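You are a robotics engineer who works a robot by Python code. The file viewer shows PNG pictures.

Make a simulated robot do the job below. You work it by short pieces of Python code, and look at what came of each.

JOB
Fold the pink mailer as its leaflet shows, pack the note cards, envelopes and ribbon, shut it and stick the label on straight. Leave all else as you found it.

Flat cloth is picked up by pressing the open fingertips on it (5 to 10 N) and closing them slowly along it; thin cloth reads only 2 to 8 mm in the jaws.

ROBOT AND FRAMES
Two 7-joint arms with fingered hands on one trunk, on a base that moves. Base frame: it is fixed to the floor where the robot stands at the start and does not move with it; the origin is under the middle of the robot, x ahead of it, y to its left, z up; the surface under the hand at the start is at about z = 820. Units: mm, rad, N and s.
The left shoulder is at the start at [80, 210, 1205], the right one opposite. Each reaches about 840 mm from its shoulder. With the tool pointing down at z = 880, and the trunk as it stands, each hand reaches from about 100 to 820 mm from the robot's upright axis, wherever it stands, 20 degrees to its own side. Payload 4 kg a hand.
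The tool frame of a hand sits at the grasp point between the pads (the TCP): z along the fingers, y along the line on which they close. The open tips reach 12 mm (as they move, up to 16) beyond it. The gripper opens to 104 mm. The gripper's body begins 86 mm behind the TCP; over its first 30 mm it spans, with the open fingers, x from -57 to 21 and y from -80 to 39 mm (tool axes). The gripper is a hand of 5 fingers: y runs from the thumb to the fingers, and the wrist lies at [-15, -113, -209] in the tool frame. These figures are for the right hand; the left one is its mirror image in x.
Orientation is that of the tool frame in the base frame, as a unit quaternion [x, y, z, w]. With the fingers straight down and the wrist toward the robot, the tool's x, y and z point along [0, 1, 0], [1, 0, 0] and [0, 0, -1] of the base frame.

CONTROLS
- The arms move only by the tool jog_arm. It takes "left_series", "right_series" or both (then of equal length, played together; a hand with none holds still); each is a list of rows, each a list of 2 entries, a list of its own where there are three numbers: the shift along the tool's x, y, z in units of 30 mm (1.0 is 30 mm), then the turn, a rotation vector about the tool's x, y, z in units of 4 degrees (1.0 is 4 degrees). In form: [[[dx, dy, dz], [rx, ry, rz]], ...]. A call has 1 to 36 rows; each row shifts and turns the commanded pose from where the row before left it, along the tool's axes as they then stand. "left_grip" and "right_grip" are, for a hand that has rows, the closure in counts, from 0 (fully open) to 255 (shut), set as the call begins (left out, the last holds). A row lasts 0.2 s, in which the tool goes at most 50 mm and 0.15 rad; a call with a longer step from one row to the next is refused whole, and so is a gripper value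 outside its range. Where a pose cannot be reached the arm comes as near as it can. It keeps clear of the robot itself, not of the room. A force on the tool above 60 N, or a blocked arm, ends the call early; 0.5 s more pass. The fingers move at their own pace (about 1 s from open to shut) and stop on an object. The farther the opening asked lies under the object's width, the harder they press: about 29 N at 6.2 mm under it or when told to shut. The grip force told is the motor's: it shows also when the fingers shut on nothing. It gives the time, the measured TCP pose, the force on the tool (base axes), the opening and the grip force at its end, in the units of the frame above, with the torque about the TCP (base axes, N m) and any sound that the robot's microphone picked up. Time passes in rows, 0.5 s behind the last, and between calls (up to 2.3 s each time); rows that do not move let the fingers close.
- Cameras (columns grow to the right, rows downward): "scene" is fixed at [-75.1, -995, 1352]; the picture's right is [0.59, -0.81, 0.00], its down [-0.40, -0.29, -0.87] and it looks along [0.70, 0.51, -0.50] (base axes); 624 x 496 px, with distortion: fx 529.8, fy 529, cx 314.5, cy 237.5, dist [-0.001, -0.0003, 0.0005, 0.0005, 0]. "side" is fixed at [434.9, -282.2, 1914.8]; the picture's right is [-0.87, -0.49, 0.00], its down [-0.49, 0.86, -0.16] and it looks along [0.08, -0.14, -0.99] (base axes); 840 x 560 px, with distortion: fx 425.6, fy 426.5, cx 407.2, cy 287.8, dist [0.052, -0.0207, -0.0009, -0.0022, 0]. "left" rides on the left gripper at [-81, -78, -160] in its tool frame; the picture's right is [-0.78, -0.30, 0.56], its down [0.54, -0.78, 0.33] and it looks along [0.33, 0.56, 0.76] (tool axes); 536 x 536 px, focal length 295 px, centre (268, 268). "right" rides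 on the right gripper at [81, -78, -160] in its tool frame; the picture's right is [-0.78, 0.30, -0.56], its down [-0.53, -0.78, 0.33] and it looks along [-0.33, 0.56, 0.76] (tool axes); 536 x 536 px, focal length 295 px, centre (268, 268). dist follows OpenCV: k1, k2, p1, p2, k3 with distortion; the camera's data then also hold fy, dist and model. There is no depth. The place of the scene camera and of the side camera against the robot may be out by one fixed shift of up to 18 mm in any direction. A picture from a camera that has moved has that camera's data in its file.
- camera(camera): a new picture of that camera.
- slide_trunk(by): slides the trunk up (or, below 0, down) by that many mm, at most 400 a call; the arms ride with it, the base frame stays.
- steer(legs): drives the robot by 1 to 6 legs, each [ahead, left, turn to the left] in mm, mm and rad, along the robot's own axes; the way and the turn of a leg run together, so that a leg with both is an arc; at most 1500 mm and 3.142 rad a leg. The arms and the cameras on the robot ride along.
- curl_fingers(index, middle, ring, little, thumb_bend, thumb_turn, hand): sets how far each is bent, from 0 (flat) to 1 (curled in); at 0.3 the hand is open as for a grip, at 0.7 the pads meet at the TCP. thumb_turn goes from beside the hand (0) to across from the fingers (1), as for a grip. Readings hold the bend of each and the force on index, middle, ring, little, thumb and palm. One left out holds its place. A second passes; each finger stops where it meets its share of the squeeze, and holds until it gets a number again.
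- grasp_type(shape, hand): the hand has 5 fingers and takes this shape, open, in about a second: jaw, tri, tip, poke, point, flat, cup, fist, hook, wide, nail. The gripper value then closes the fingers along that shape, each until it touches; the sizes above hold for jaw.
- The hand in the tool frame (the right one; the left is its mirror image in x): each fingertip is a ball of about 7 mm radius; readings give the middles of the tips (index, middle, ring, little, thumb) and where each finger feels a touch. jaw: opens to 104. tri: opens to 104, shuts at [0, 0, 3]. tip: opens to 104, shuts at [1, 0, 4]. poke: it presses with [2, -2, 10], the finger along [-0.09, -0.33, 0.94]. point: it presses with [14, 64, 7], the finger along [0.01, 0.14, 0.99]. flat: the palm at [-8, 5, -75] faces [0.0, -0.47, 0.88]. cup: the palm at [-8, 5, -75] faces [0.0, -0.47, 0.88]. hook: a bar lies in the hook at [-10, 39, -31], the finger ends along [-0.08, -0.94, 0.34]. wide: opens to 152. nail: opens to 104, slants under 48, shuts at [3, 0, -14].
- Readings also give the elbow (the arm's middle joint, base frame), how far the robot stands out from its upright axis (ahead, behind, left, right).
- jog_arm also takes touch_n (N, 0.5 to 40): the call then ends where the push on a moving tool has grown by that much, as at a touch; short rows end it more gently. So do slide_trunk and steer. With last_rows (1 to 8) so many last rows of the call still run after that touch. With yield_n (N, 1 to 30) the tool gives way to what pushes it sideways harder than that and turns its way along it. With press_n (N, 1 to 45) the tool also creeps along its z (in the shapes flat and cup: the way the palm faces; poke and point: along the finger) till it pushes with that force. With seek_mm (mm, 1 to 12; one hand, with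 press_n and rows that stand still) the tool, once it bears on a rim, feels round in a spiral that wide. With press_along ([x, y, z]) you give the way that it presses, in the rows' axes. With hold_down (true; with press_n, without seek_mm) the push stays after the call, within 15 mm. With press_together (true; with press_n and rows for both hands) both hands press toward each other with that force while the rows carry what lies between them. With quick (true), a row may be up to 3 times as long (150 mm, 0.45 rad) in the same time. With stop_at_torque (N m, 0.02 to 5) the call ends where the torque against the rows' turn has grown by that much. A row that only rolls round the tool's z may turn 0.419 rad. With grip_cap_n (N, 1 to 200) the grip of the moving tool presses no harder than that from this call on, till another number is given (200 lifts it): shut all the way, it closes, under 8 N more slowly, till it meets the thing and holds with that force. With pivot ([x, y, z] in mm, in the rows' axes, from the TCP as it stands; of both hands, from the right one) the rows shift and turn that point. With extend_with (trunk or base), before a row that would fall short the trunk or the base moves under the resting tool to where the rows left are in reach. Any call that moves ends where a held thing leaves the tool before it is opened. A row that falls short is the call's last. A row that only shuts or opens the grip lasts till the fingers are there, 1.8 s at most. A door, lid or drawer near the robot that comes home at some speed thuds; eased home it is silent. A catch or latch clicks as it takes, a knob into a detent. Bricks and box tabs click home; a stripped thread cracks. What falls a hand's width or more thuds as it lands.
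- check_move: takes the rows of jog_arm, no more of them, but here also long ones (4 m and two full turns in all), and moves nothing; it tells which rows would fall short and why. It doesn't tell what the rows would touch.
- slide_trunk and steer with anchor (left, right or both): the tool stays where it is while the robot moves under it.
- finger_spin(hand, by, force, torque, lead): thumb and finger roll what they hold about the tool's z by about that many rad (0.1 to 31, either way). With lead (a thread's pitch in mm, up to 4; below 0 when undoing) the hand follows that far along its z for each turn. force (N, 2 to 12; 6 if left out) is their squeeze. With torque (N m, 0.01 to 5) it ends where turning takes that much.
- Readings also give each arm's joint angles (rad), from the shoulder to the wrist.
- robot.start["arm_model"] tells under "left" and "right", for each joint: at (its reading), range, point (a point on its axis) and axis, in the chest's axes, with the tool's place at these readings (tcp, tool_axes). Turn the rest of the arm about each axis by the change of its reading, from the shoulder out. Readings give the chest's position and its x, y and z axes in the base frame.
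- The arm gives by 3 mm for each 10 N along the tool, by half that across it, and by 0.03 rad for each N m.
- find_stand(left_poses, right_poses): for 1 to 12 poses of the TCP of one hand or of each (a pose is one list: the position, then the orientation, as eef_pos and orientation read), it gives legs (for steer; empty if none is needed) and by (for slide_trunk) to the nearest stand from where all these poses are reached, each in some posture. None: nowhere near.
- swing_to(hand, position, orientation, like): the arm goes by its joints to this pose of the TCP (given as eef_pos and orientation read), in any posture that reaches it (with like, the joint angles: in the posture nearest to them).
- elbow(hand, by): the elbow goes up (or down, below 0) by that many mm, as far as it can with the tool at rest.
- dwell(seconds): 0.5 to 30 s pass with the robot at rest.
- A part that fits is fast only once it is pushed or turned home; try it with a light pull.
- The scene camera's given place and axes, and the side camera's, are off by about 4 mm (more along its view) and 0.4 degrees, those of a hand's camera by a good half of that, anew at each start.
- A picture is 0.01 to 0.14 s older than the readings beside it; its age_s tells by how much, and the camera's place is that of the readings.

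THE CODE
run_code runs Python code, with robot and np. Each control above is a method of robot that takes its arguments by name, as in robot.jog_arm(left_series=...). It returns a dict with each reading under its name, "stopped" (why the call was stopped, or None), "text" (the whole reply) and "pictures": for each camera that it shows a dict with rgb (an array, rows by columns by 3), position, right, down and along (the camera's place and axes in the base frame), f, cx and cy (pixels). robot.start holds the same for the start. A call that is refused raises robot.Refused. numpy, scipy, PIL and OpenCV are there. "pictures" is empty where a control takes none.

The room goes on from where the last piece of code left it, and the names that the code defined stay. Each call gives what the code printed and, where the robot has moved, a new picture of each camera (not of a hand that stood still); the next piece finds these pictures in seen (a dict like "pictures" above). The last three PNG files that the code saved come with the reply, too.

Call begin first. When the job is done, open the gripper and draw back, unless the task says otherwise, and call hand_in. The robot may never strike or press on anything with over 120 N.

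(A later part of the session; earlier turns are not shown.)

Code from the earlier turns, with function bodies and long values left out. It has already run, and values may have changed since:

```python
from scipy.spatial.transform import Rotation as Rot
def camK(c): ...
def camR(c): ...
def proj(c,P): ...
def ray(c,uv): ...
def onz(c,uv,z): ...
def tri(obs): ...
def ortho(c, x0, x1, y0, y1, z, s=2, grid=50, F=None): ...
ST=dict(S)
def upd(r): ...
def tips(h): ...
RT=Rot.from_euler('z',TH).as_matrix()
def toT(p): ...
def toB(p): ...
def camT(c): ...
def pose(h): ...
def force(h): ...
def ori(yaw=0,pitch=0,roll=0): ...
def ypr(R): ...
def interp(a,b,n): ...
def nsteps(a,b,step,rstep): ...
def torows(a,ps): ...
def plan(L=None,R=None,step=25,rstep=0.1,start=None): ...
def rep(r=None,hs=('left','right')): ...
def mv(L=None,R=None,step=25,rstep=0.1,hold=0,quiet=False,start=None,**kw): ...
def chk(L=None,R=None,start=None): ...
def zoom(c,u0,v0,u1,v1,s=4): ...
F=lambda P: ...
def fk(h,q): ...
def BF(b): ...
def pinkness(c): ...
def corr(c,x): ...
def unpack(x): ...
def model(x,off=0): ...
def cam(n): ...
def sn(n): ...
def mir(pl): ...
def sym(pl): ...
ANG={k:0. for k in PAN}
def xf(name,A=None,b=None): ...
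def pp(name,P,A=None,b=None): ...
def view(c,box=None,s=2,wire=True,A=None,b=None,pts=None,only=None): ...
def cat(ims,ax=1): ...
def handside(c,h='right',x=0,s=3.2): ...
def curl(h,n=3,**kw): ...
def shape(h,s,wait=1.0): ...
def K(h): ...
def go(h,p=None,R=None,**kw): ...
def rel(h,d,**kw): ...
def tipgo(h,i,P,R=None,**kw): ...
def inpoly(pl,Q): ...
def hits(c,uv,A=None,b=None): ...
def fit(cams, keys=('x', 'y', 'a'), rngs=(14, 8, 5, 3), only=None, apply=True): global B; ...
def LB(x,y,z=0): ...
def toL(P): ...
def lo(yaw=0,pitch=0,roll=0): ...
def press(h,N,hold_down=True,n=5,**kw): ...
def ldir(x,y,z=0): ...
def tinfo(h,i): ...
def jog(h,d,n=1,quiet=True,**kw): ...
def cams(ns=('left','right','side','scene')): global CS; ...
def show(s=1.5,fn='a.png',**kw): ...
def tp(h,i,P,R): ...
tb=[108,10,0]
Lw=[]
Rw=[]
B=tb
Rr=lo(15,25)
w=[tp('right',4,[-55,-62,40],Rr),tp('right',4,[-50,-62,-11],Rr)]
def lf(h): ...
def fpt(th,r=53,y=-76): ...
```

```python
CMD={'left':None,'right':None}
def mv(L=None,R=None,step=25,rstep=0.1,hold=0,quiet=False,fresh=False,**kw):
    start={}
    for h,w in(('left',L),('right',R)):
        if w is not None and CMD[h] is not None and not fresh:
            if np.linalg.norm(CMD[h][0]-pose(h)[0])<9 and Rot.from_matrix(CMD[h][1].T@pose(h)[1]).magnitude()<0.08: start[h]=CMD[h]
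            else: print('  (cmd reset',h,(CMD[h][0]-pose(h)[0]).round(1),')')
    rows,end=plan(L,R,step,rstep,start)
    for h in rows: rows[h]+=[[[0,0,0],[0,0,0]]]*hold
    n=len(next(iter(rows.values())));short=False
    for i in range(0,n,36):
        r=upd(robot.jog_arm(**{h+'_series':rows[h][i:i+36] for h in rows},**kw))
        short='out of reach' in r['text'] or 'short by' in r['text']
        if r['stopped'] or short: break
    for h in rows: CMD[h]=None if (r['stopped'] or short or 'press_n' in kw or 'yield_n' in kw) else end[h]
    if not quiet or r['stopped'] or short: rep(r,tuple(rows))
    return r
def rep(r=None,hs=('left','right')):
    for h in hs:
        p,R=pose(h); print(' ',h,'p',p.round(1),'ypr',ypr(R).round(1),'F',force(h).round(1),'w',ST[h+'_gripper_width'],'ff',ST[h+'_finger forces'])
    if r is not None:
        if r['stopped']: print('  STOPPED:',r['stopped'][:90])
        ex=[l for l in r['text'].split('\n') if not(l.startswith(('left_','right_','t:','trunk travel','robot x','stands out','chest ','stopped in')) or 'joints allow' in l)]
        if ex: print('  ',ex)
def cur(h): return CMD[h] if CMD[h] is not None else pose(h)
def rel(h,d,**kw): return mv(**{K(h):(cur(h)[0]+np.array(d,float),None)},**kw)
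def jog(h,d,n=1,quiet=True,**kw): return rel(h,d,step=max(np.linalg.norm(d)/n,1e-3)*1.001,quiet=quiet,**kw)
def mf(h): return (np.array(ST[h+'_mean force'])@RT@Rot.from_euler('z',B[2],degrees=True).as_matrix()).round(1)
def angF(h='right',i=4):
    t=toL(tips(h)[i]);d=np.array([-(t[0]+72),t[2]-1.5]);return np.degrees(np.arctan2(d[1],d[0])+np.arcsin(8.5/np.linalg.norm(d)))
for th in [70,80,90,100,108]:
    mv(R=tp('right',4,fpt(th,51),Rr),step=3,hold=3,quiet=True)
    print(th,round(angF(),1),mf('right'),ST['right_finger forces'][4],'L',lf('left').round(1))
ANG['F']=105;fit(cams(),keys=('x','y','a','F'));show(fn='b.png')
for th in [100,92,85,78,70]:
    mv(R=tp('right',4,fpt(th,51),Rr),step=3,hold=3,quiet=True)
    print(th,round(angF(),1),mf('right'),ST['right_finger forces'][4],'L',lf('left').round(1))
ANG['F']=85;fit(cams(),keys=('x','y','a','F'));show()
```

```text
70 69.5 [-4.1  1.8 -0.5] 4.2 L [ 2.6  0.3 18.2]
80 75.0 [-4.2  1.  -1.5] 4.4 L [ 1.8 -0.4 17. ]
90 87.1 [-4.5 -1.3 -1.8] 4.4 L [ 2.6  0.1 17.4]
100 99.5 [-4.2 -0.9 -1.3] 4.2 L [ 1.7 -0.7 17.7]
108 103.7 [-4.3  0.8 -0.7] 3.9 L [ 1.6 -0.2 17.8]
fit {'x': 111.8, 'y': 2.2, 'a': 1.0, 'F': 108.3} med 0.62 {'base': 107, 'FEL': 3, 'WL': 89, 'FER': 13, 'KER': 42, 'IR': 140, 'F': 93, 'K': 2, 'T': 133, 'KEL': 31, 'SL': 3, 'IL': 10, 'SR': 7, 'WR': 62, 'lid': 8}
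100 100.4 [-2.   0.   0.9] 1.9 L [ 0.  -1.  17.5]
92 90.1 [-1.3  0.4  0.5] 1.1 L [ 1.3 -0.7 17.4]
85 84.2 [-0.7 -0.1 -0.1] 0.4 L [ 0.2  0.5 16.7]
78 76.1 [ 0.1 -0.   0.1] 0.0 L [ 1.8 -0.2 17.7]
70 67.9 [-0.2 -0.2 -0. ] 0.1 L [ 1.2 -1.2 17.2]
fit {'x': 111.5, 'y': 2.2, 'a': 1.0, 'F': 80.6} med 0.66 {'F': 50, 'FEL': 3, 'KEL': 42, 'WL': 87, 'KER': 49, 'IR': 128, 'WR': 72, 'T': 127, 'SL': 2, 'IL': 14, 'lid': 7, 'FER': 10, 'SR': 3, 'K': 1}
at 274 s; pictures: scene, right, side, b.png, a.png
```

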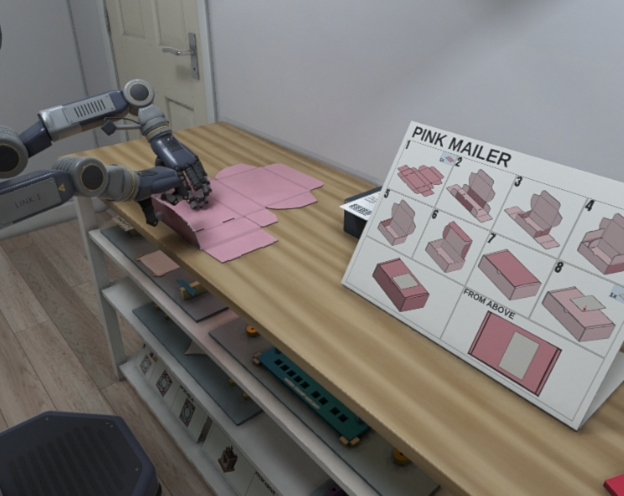

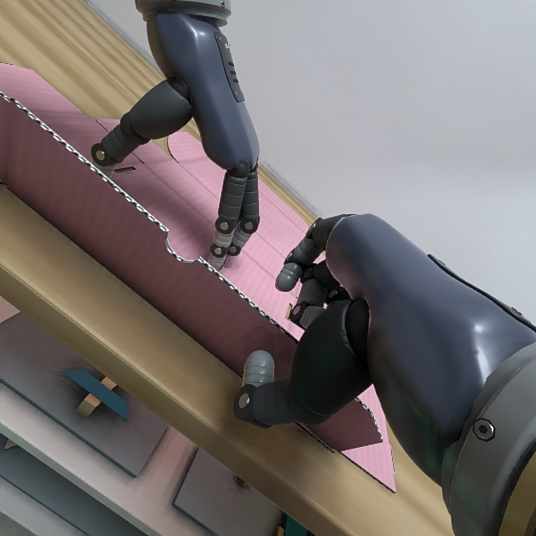

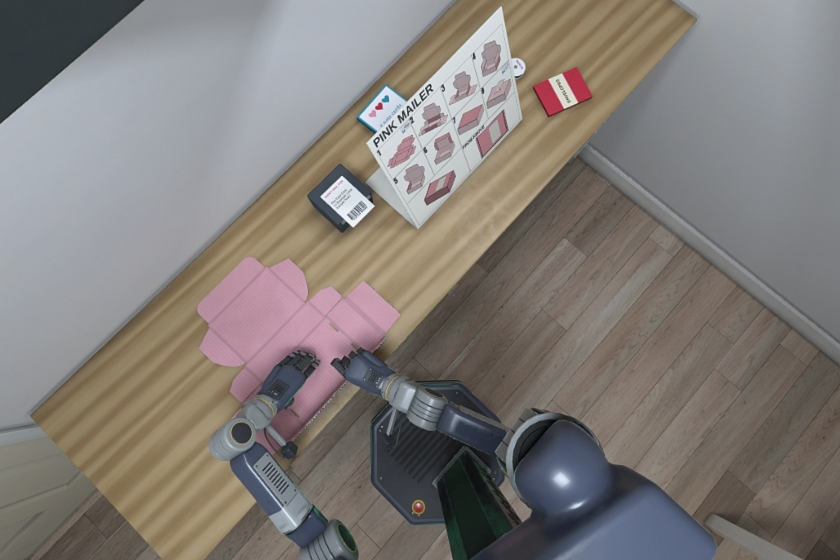

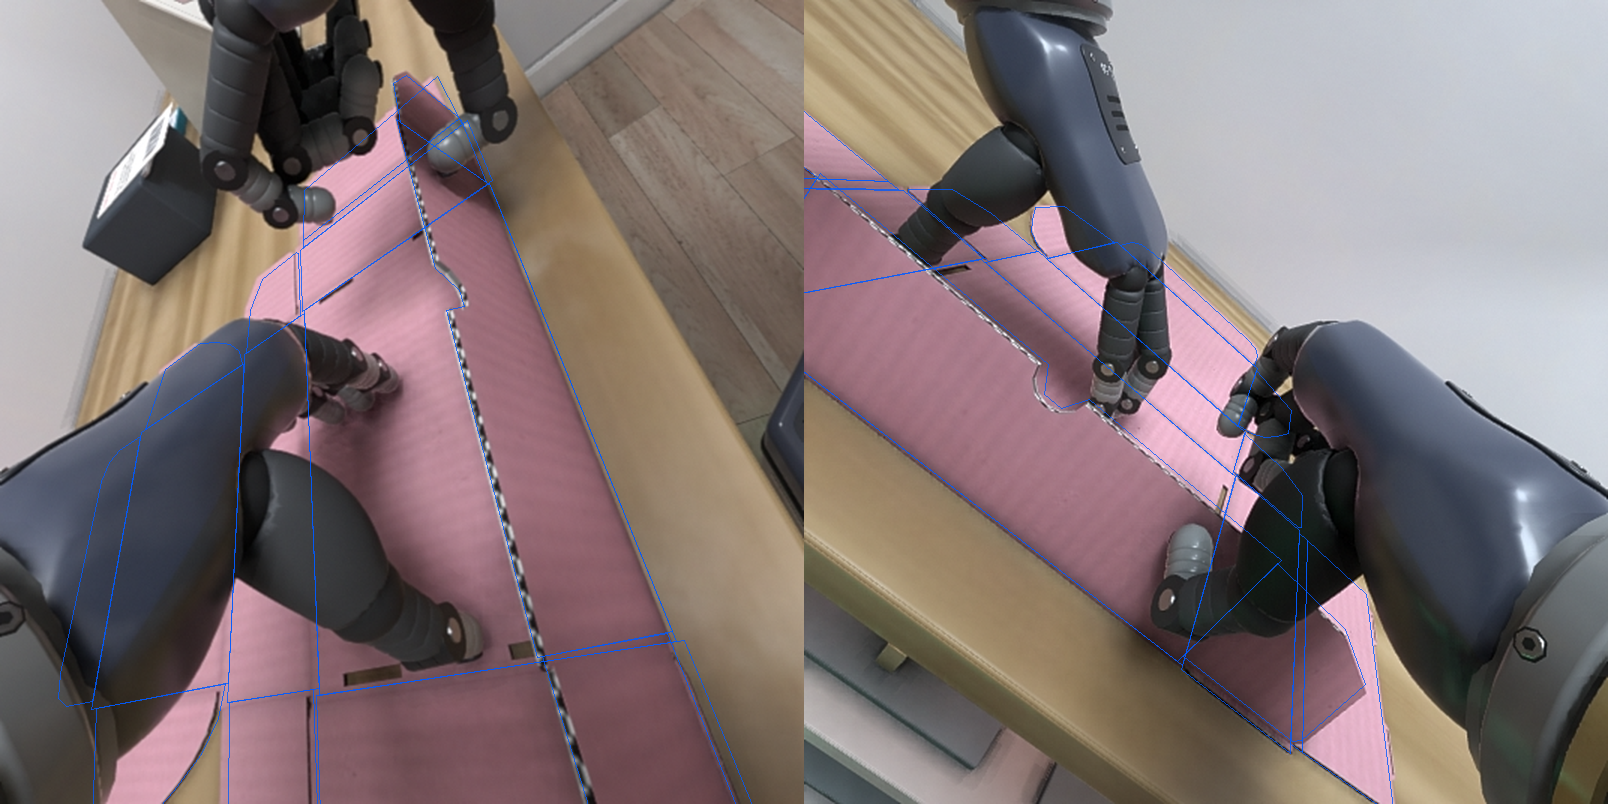

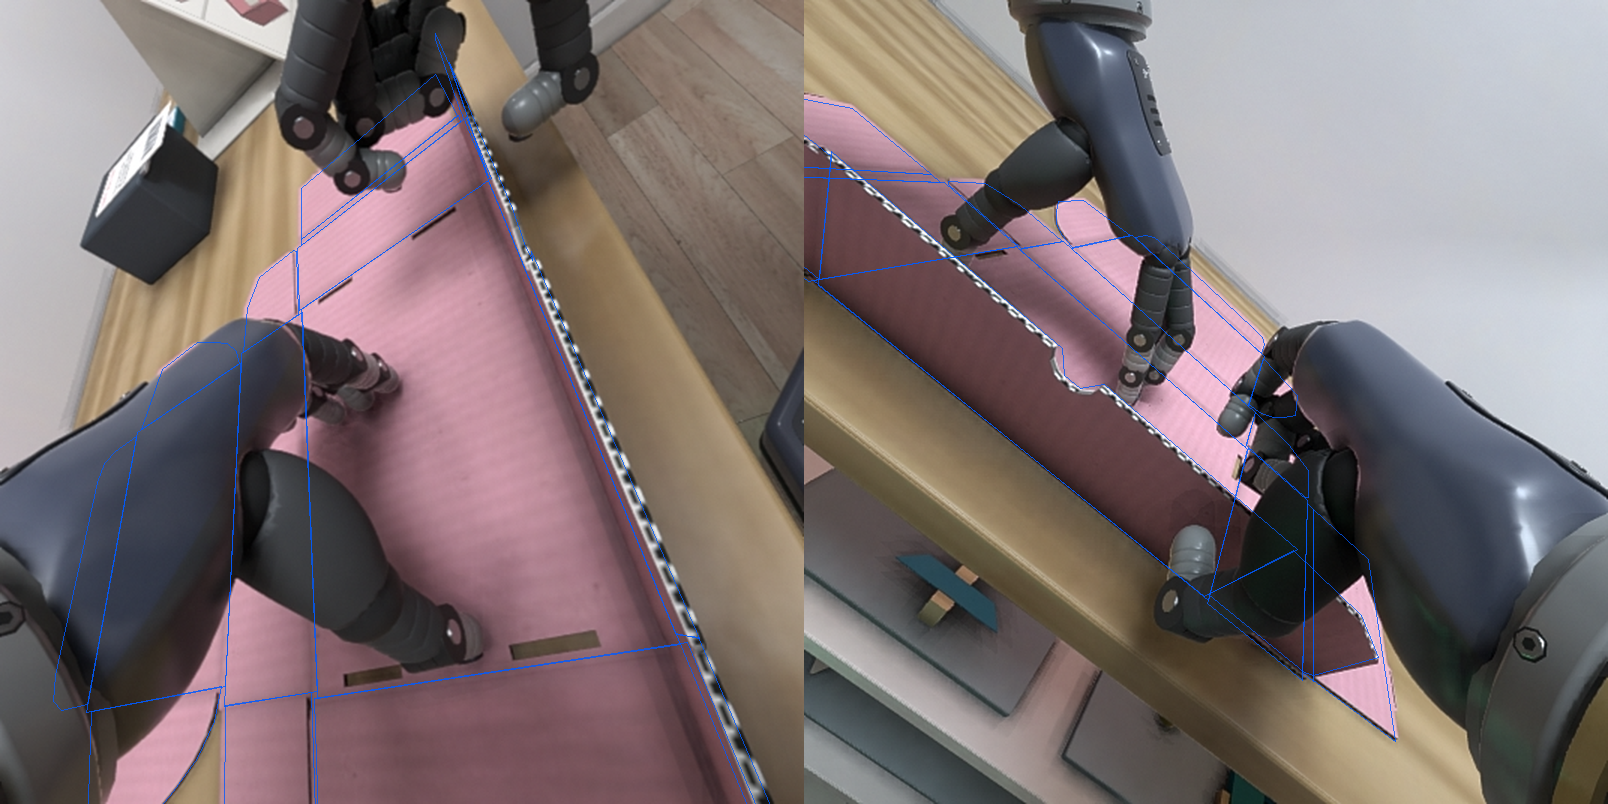

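```python
fit(cams(),keys=('x','y','a','F'))
mv(R=[tp('right',4,fpt(th,51),Rr) for th in (85,100,110,118)],step=3,hold=5,quiet=True)
print(round(angF(),1),mf('right'),ST['right_finger forces'][4],'L',lf('left').round(1))
ANG['F']=117;fit(cams(),keys=('x','y','a','F'));show(fn='b.png')
mv(R=[tp('right',4,fpt(th,51),Rr) for th in (105,90,75)],step=4,hold=3,quiet=True)
ANG['F']=90;fit(cams(),keys=('x','y','a','F'))
upd(robot.dwell(seconds=15));fit(cams(),keys=('x','y','a','F'));show()
```

```text
fit {'x': 111.5, 'y': 2.2, 'a': 1.0, 'F': 80.1} med 0.66 {'F': 41, 'FEL': 4, 'WL': 88, 'KER': 49, 'IR': 128, 'T': 127, 'KEL': 35, 'SL': 2, 'IL': 15, 'WR': 62, 'lid': 8, 'FER': 10, 'SR': 3, 'K': 1}
114.7 [-3.5 -0.4  0.9] 3.5 L [ 1.6  1.7 17.4]
fit {'x': 111.8, 'y': 2.1, 'a': 1.0, 'F': 120.5} med 0.69 {'base': 134, 'F': 96, 'FEL': 5, 'WL': 88, 'FER': 7, 'KER': 39, 'IR': 120, 'K': 3, 'T': 133, 'KEL': 30, 'SL': 6, 'IL': 9, 'SR': 10, 'lid': 8, 'WR': 62}
fit {'x': 111.9, 'y': 2.1, 'a': 1.0, 'F': 114.8} med 0.84 {'base': 41, 'WL': 84, 'KER': 49, 'IR': 125, 'T': 127, 'KEL': 34, 'SL': 1, 'IL': 14, 'WR': 63, 'lid': 8, 'FER': 3, 'SR': 6, 'K': 1}
fit {'x': 111.7, 'y': 2.1, 'a': 1.0, 'F': 114.8} med 0.69 {'KEL': 40, 'WL': 83, 'KER': 49, 'IR': 132, 'T': 128, 'SL': 1, 'IL': 14, 'WR': 63, 'lid': 8, 'K': 1, 'SR': 1}
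at 311 s; pictures: scene, right, side, b.png, a.png
```

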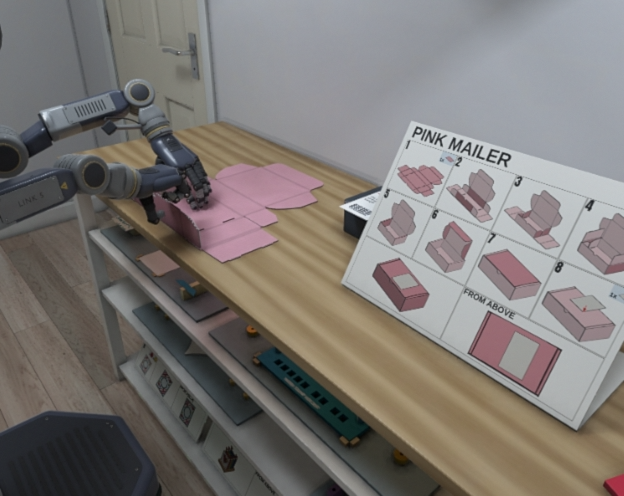

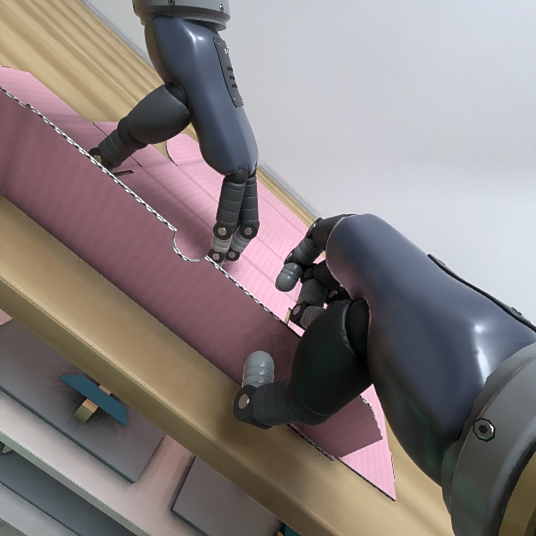

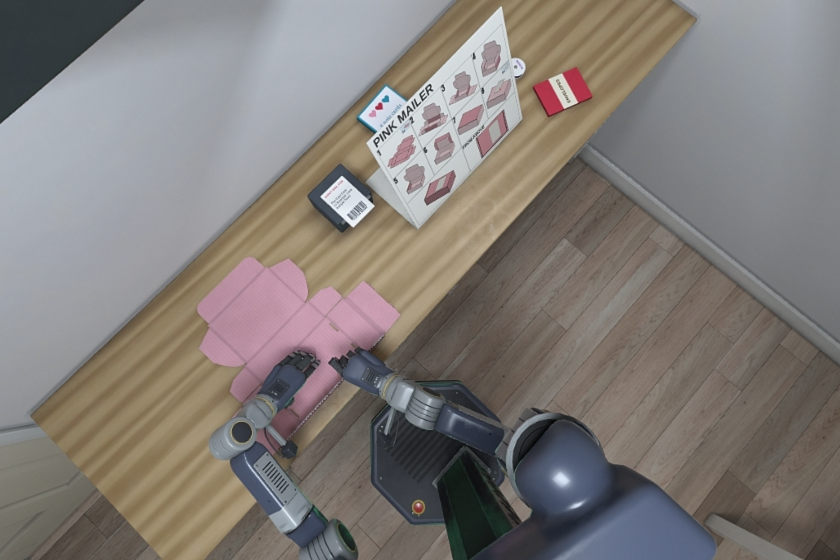

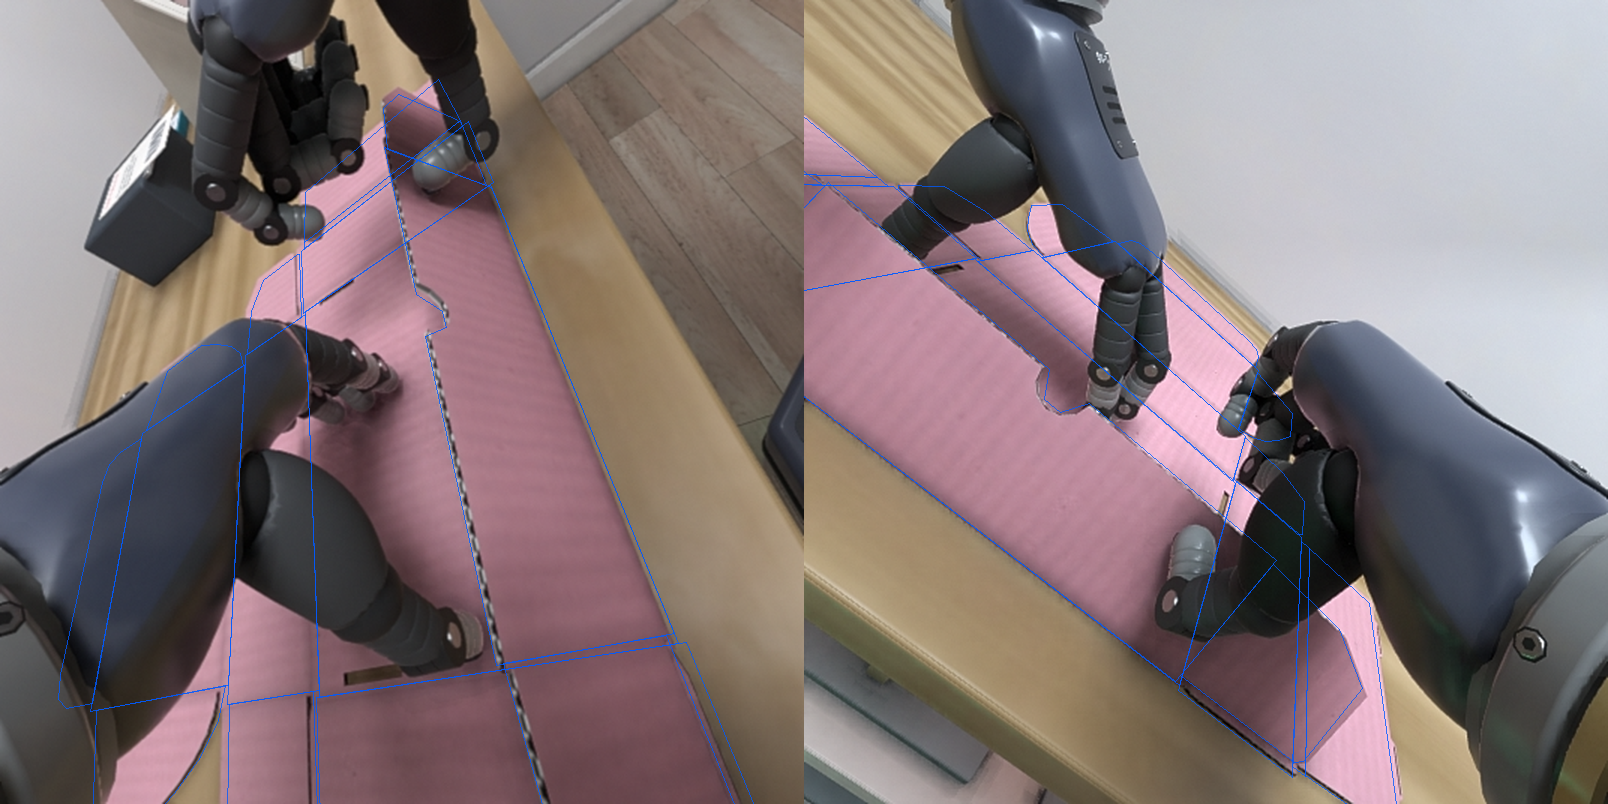

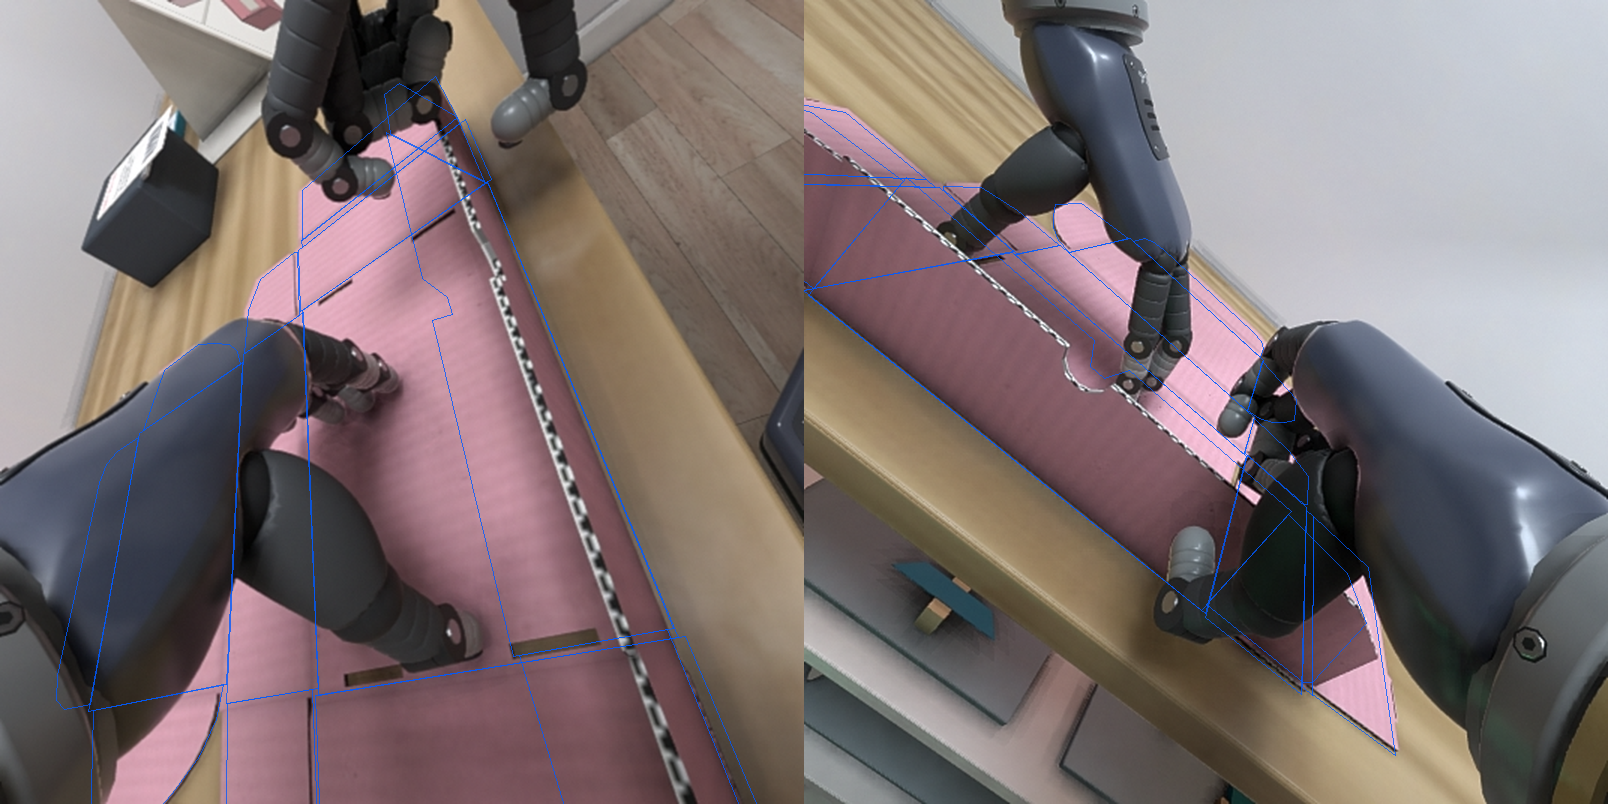

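```python
def segd(c,uv,Q):
    q=proj(c,Q);best=1e9
    for a,e in zip(q[:-1],q[1:]):
        if np.all(np.isfinite([a,e])):
            t=np.clip((uv-a)@(e-a)/max((e-a)@(e-a),1e-9),0,1);best=min(best,np.linalg.norm(a+t*(e-a)-uv))
    return best
def dens(pl,n=6):
    pl=np.array(pl,float);return np.vstack([np.linspace(a,b,n,endpoint=False) for a,b in zip(pl[:-1],pl[1:])]+[pl[-1:]]) if len(pl)>1 else np.vstack([pl,pl])
def sp(u,v,s=1.5):
    w=536*s
    return (CS['left'],np.array([u,v])/s) if u<w else (CS['right'],np.array([u-w,v])/s)
def edgeang(obs,name,pl,key=None,lo_=-30,hi=200):
    key=key or name;out=[]
    for c,uv in obs:
        an=np.arange(lo_,hi,0.5);d=[segd(c,np.array(uv,float),pp(name,dens(pl),{key:a})) for a in an];k=int(np.argmin(d));out.append((float(an[k]),round(float(d[k]),1)))
    print(key,out);return out
edgeang([sp(590,535),sp(500,283),sp(940,232),sp(1220,470)],'F',[(-136,-110),(-136,110)],lo_=60,hi=130)
ANG['F']=90
```

```text
F [(91.0, 0.4), (90.5, 0.1), (93.0, 0.2), (94.0, 0.0)]
at 311 s; pictures: none, as the robot has not moved
```

```python
ANG['F']=91
CMD['left']=None
mv(L=(pose('left')[0]+[0,0,100],None),R=(cur('right')[0]+[0,0,60],None),quiet=True)
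go('right',[120,-280,140],ori(45,5),quiet=True)
go('left',LB(-71,-8,105),lo(0,0),left_grip=130,quiet=True,hold=3)
go('left',LB(-71,-8,44),lo(0,0),step=10,touch_n=4);print(toL(tips('left')))
go('left',hold=8,left_grip=255,grip_cap_n=10);print(toL(tips('left')))
curl('right',index=0.0,middle=0.0,ring=0.0,little=0.0,thumb_bend=0.0,thumb_turn=0.0,n=4);print(ST['right_fingertips'])
fit(cams());show()
```

```text
(cmd reset left [-0.9  2.4  9.8] )
  left p [39.7 -3.9 44.7] ypr [ 0.9 -0.1  0.4] F [-0.4 -0.5 -0.1] w 50.4 ff [0.0, 0.0, 0.0, 0.1, 0.1, 0.0]
[[ -38.64  -10.11   40.59]
 [ -39.82    6.     40.4 ]
 [ -38.59   21.97   44.61]
 [ -36.94   37.48   57.21]
 [-106.23   -4.42   42.28]]
  left p [39.7 -4.1 44.7] ypr [ 0.9 -0.   0.3] F [ 0.2 -0.   0.9] w 0.0 ff [3.9, 4.8, 1.1, 0.0, 9.4, 0.1]
[[-67.99 -10.27  41.17]
 [-68.57   6.13  41.16]
 [-70.14  22.62  43.95]
 [-69.21  38.04  57.34]
 [-82.19  -6.05  41.4 ]]
[[12.7, 96.2, -23.8], [-10.5, 105.7, -20.4], [-33.8, 96.7, -24.1], [-54.1, 75.7, -37.6], [106.9, -45.1, -89.2]]
fit {'x': 111.5, 'y': 7.6, 'a': 5.0} med 0.81 {'lid': 13, 'T': 204, 'WL': 115, 'KER': 62, 'IR': 131, 'WR': 124, 'base': 12, 'KEL': 57, 'SL': 15, 'IL': 56, 'FER': 17, 'SR': 18, 'F': 17, 'FEL': 19, 'K': 2}
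at 333 s; pictures: scene, right, left, side, a.png
```

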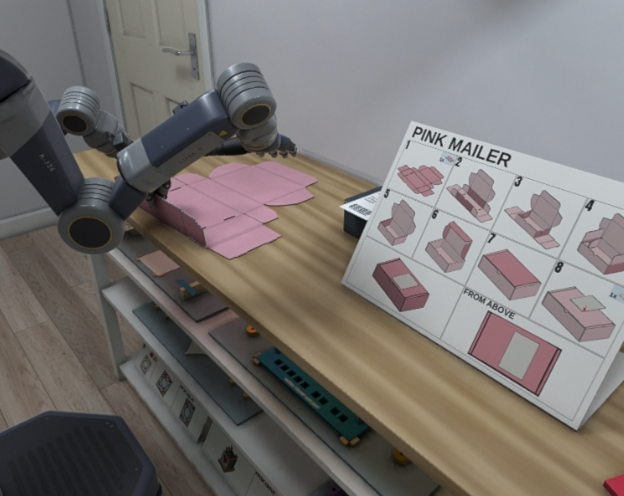

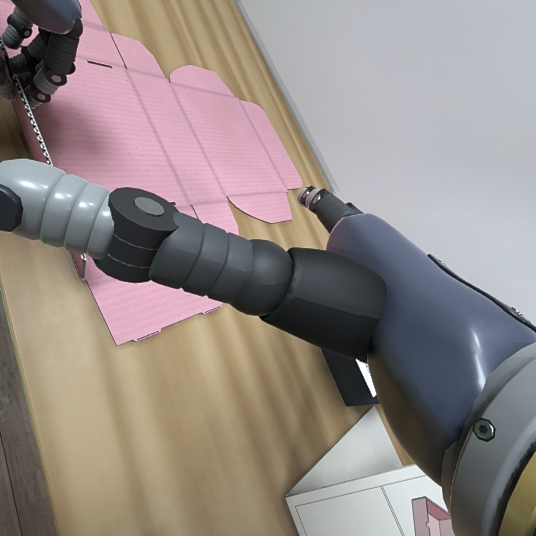

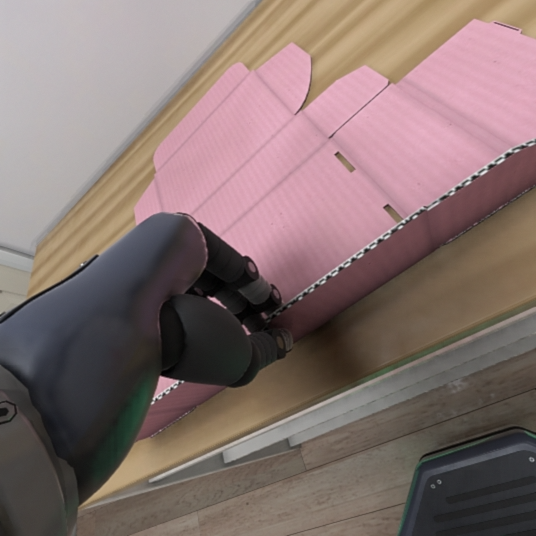

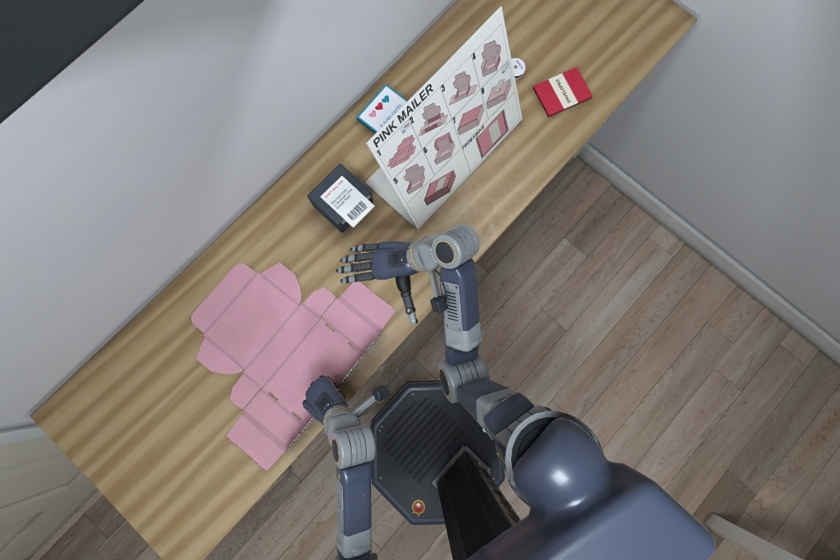

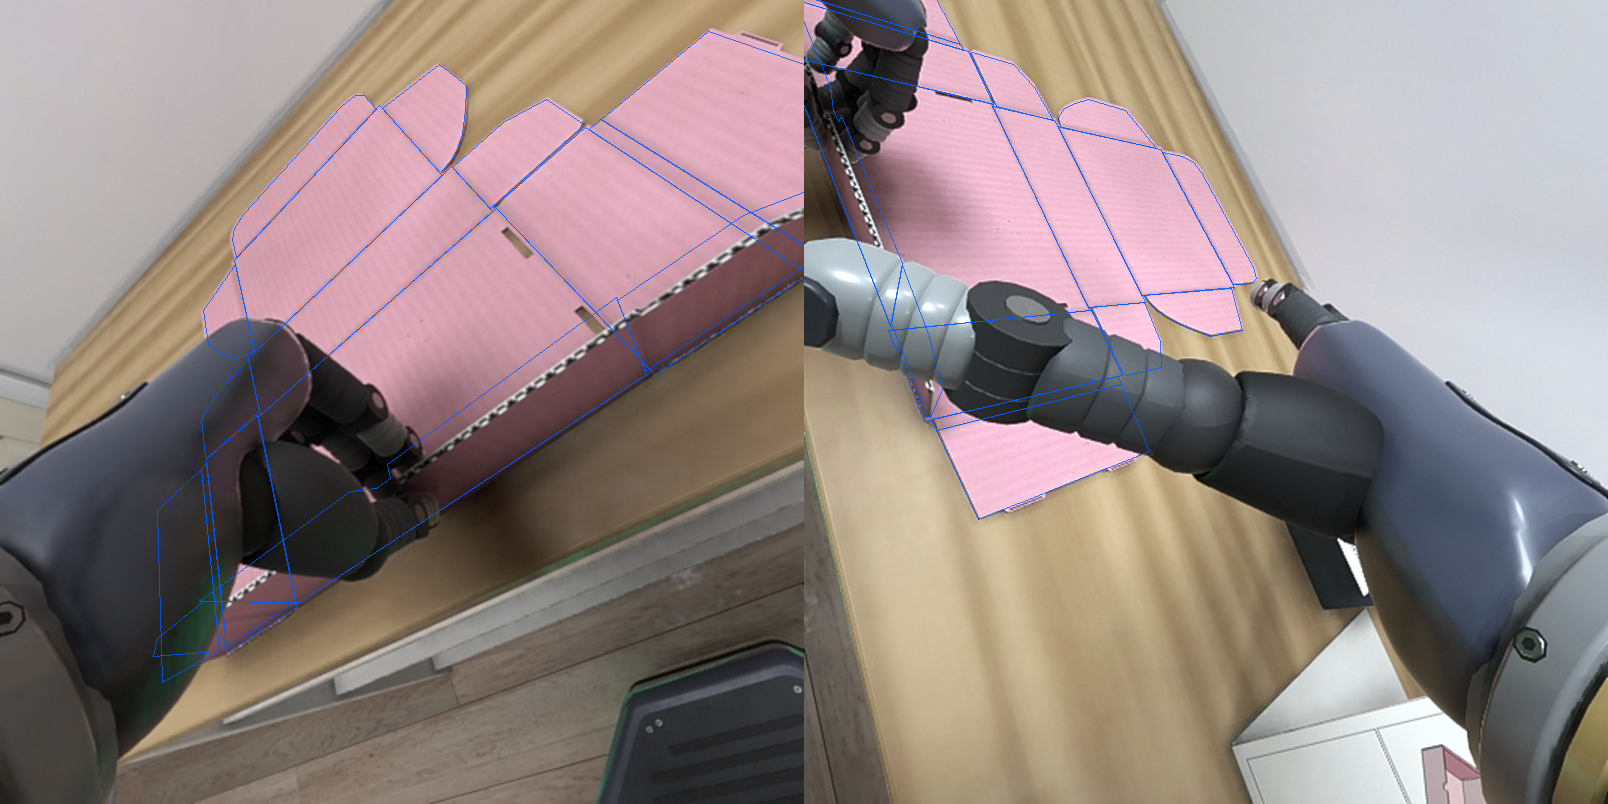

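```python
p,R=cur('left')
go('left',[p[0]-86,p[1]+38,p[2]+0.5],ori(-4,0),step=5,hold=2)
B=[25,40,0.];ANG['F']=87
fit(cams(),rngs=(25,14,8,5,3))
go('left',cur('left')[0]+[-2,0,-11],ori(-4,10),step=2,rstep=0.03,hold=3)
cams();show()
view(CS['scene'],(80,120,380,300),4).save('b.png')
```

```text
left p [-44.9  33.   44.8] ypr [-4.3 -0.2 -0. ] F [0.3 0.1 1. ] w 0.0 ff [5.0, 5.7, 0.7, 0.0, 11.0, 0.1]
fit {'x': 25.7, 'y': 48.4, 'a': 8.5} med 0.75 {'base': 12, 'F': 13, 'T': 200, 'FEL': 29, 'SL': 19, 'IL': 50, 'WL': 87, 'KER': 59, 'IR': 96, 'WR': 126, 'lid': 10, 'KEL': 28}
  left p [-49.3  32.6  34.2] ypr [-4.   9.9 -0.1] F [-1.  -0.5  3.3] w 0.0 ff [4.6, 5.5, 0.8, 0.1, 11.4, 0.1]
at 339 s; pictures: scene, left, side, a.png, b.png
```

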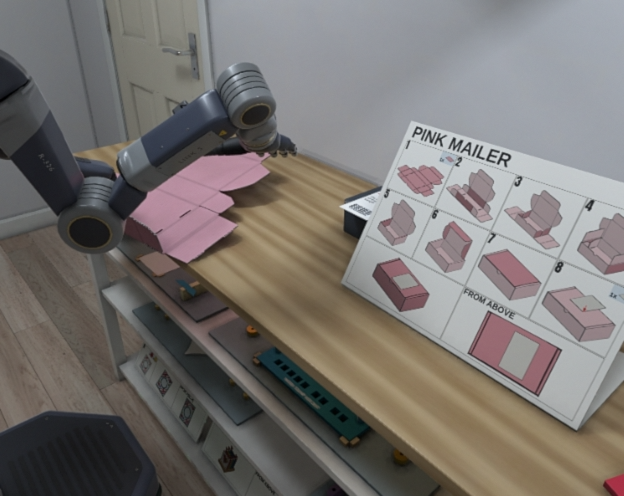

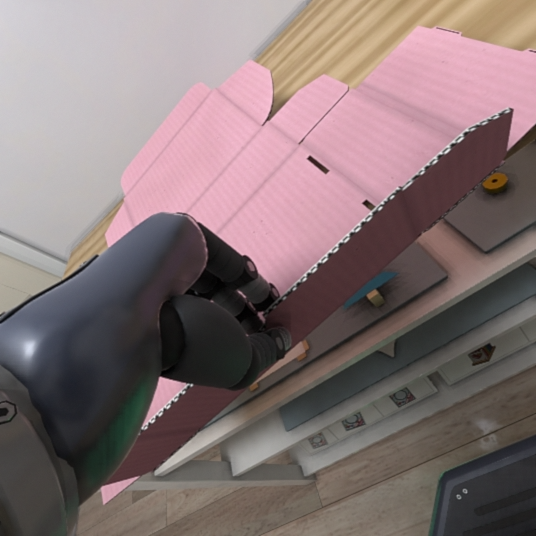

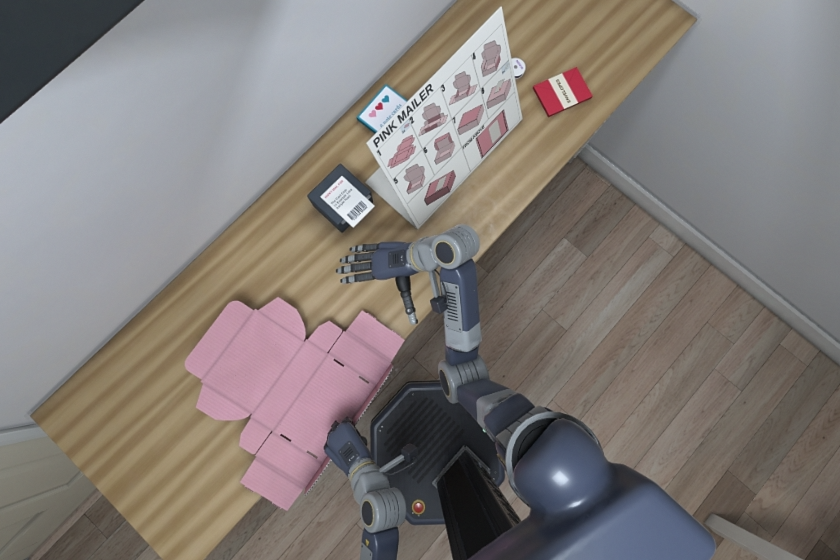

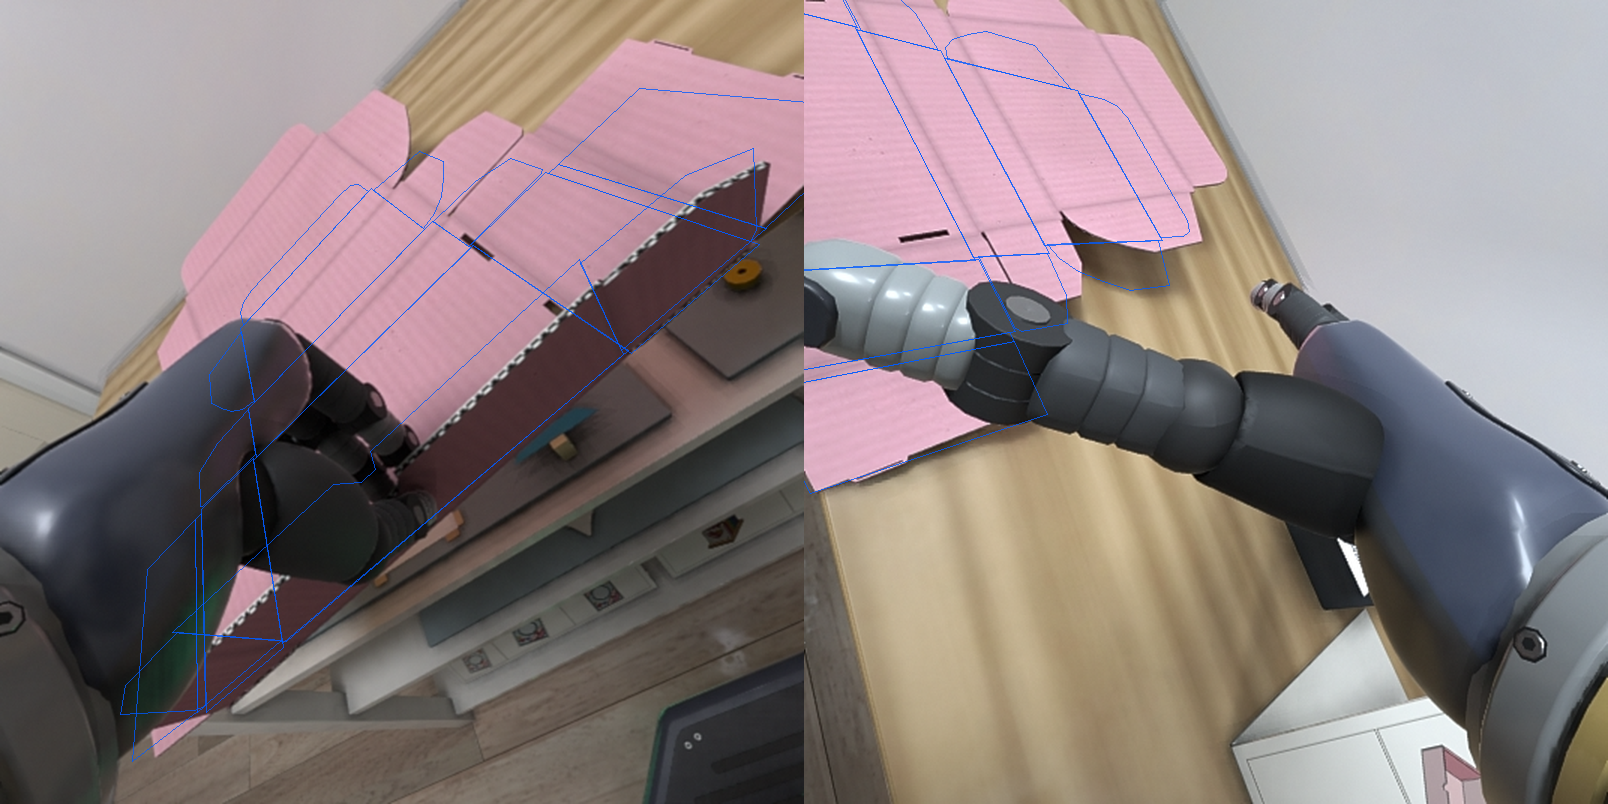

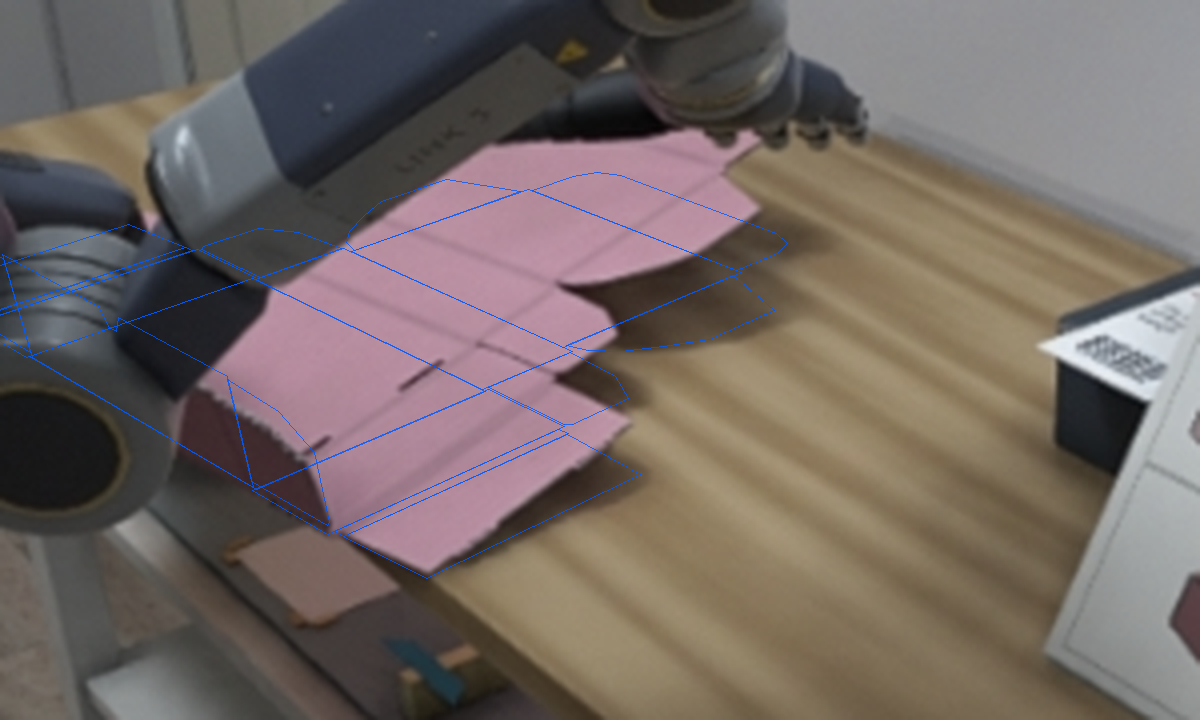

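```python
p=cur('left')[0]
go('left',p+[2,0,0],ori(-14,8),step=2,rstep=0.03,hold=1,quiet=True)
go('left',p+[4,0,11],ori(-14,0),step=2,rstep=0.03,hold=3)
B[2]=2
fit(cams(),rngs=(35,25,14,8,5,3));show()
```

```text
left p [-44.7  32.9  45.1] ypr [-13.9   0.2   0.1] F [-0.4  0.1 -0.4] w 0.0 ff [7.0, 4.5, 0.1, 0.0, 11.6, 0.0]
fit {'x': 25.5, 'y': 48.6, 'a': 7.9} med 0.79 {'base': 15, 'F': 20, 'T': 194, 'FEL': 31, 'SL': 20, 'IL': 46, 'KER': 64, 'SR': 3, 'IR': 109, 'WR': 125, 'lid': 11, 'KEL': 29, 'WL': 75, 'FER': 1}
at 342 s; pictures: scene, left, side, a.png
```

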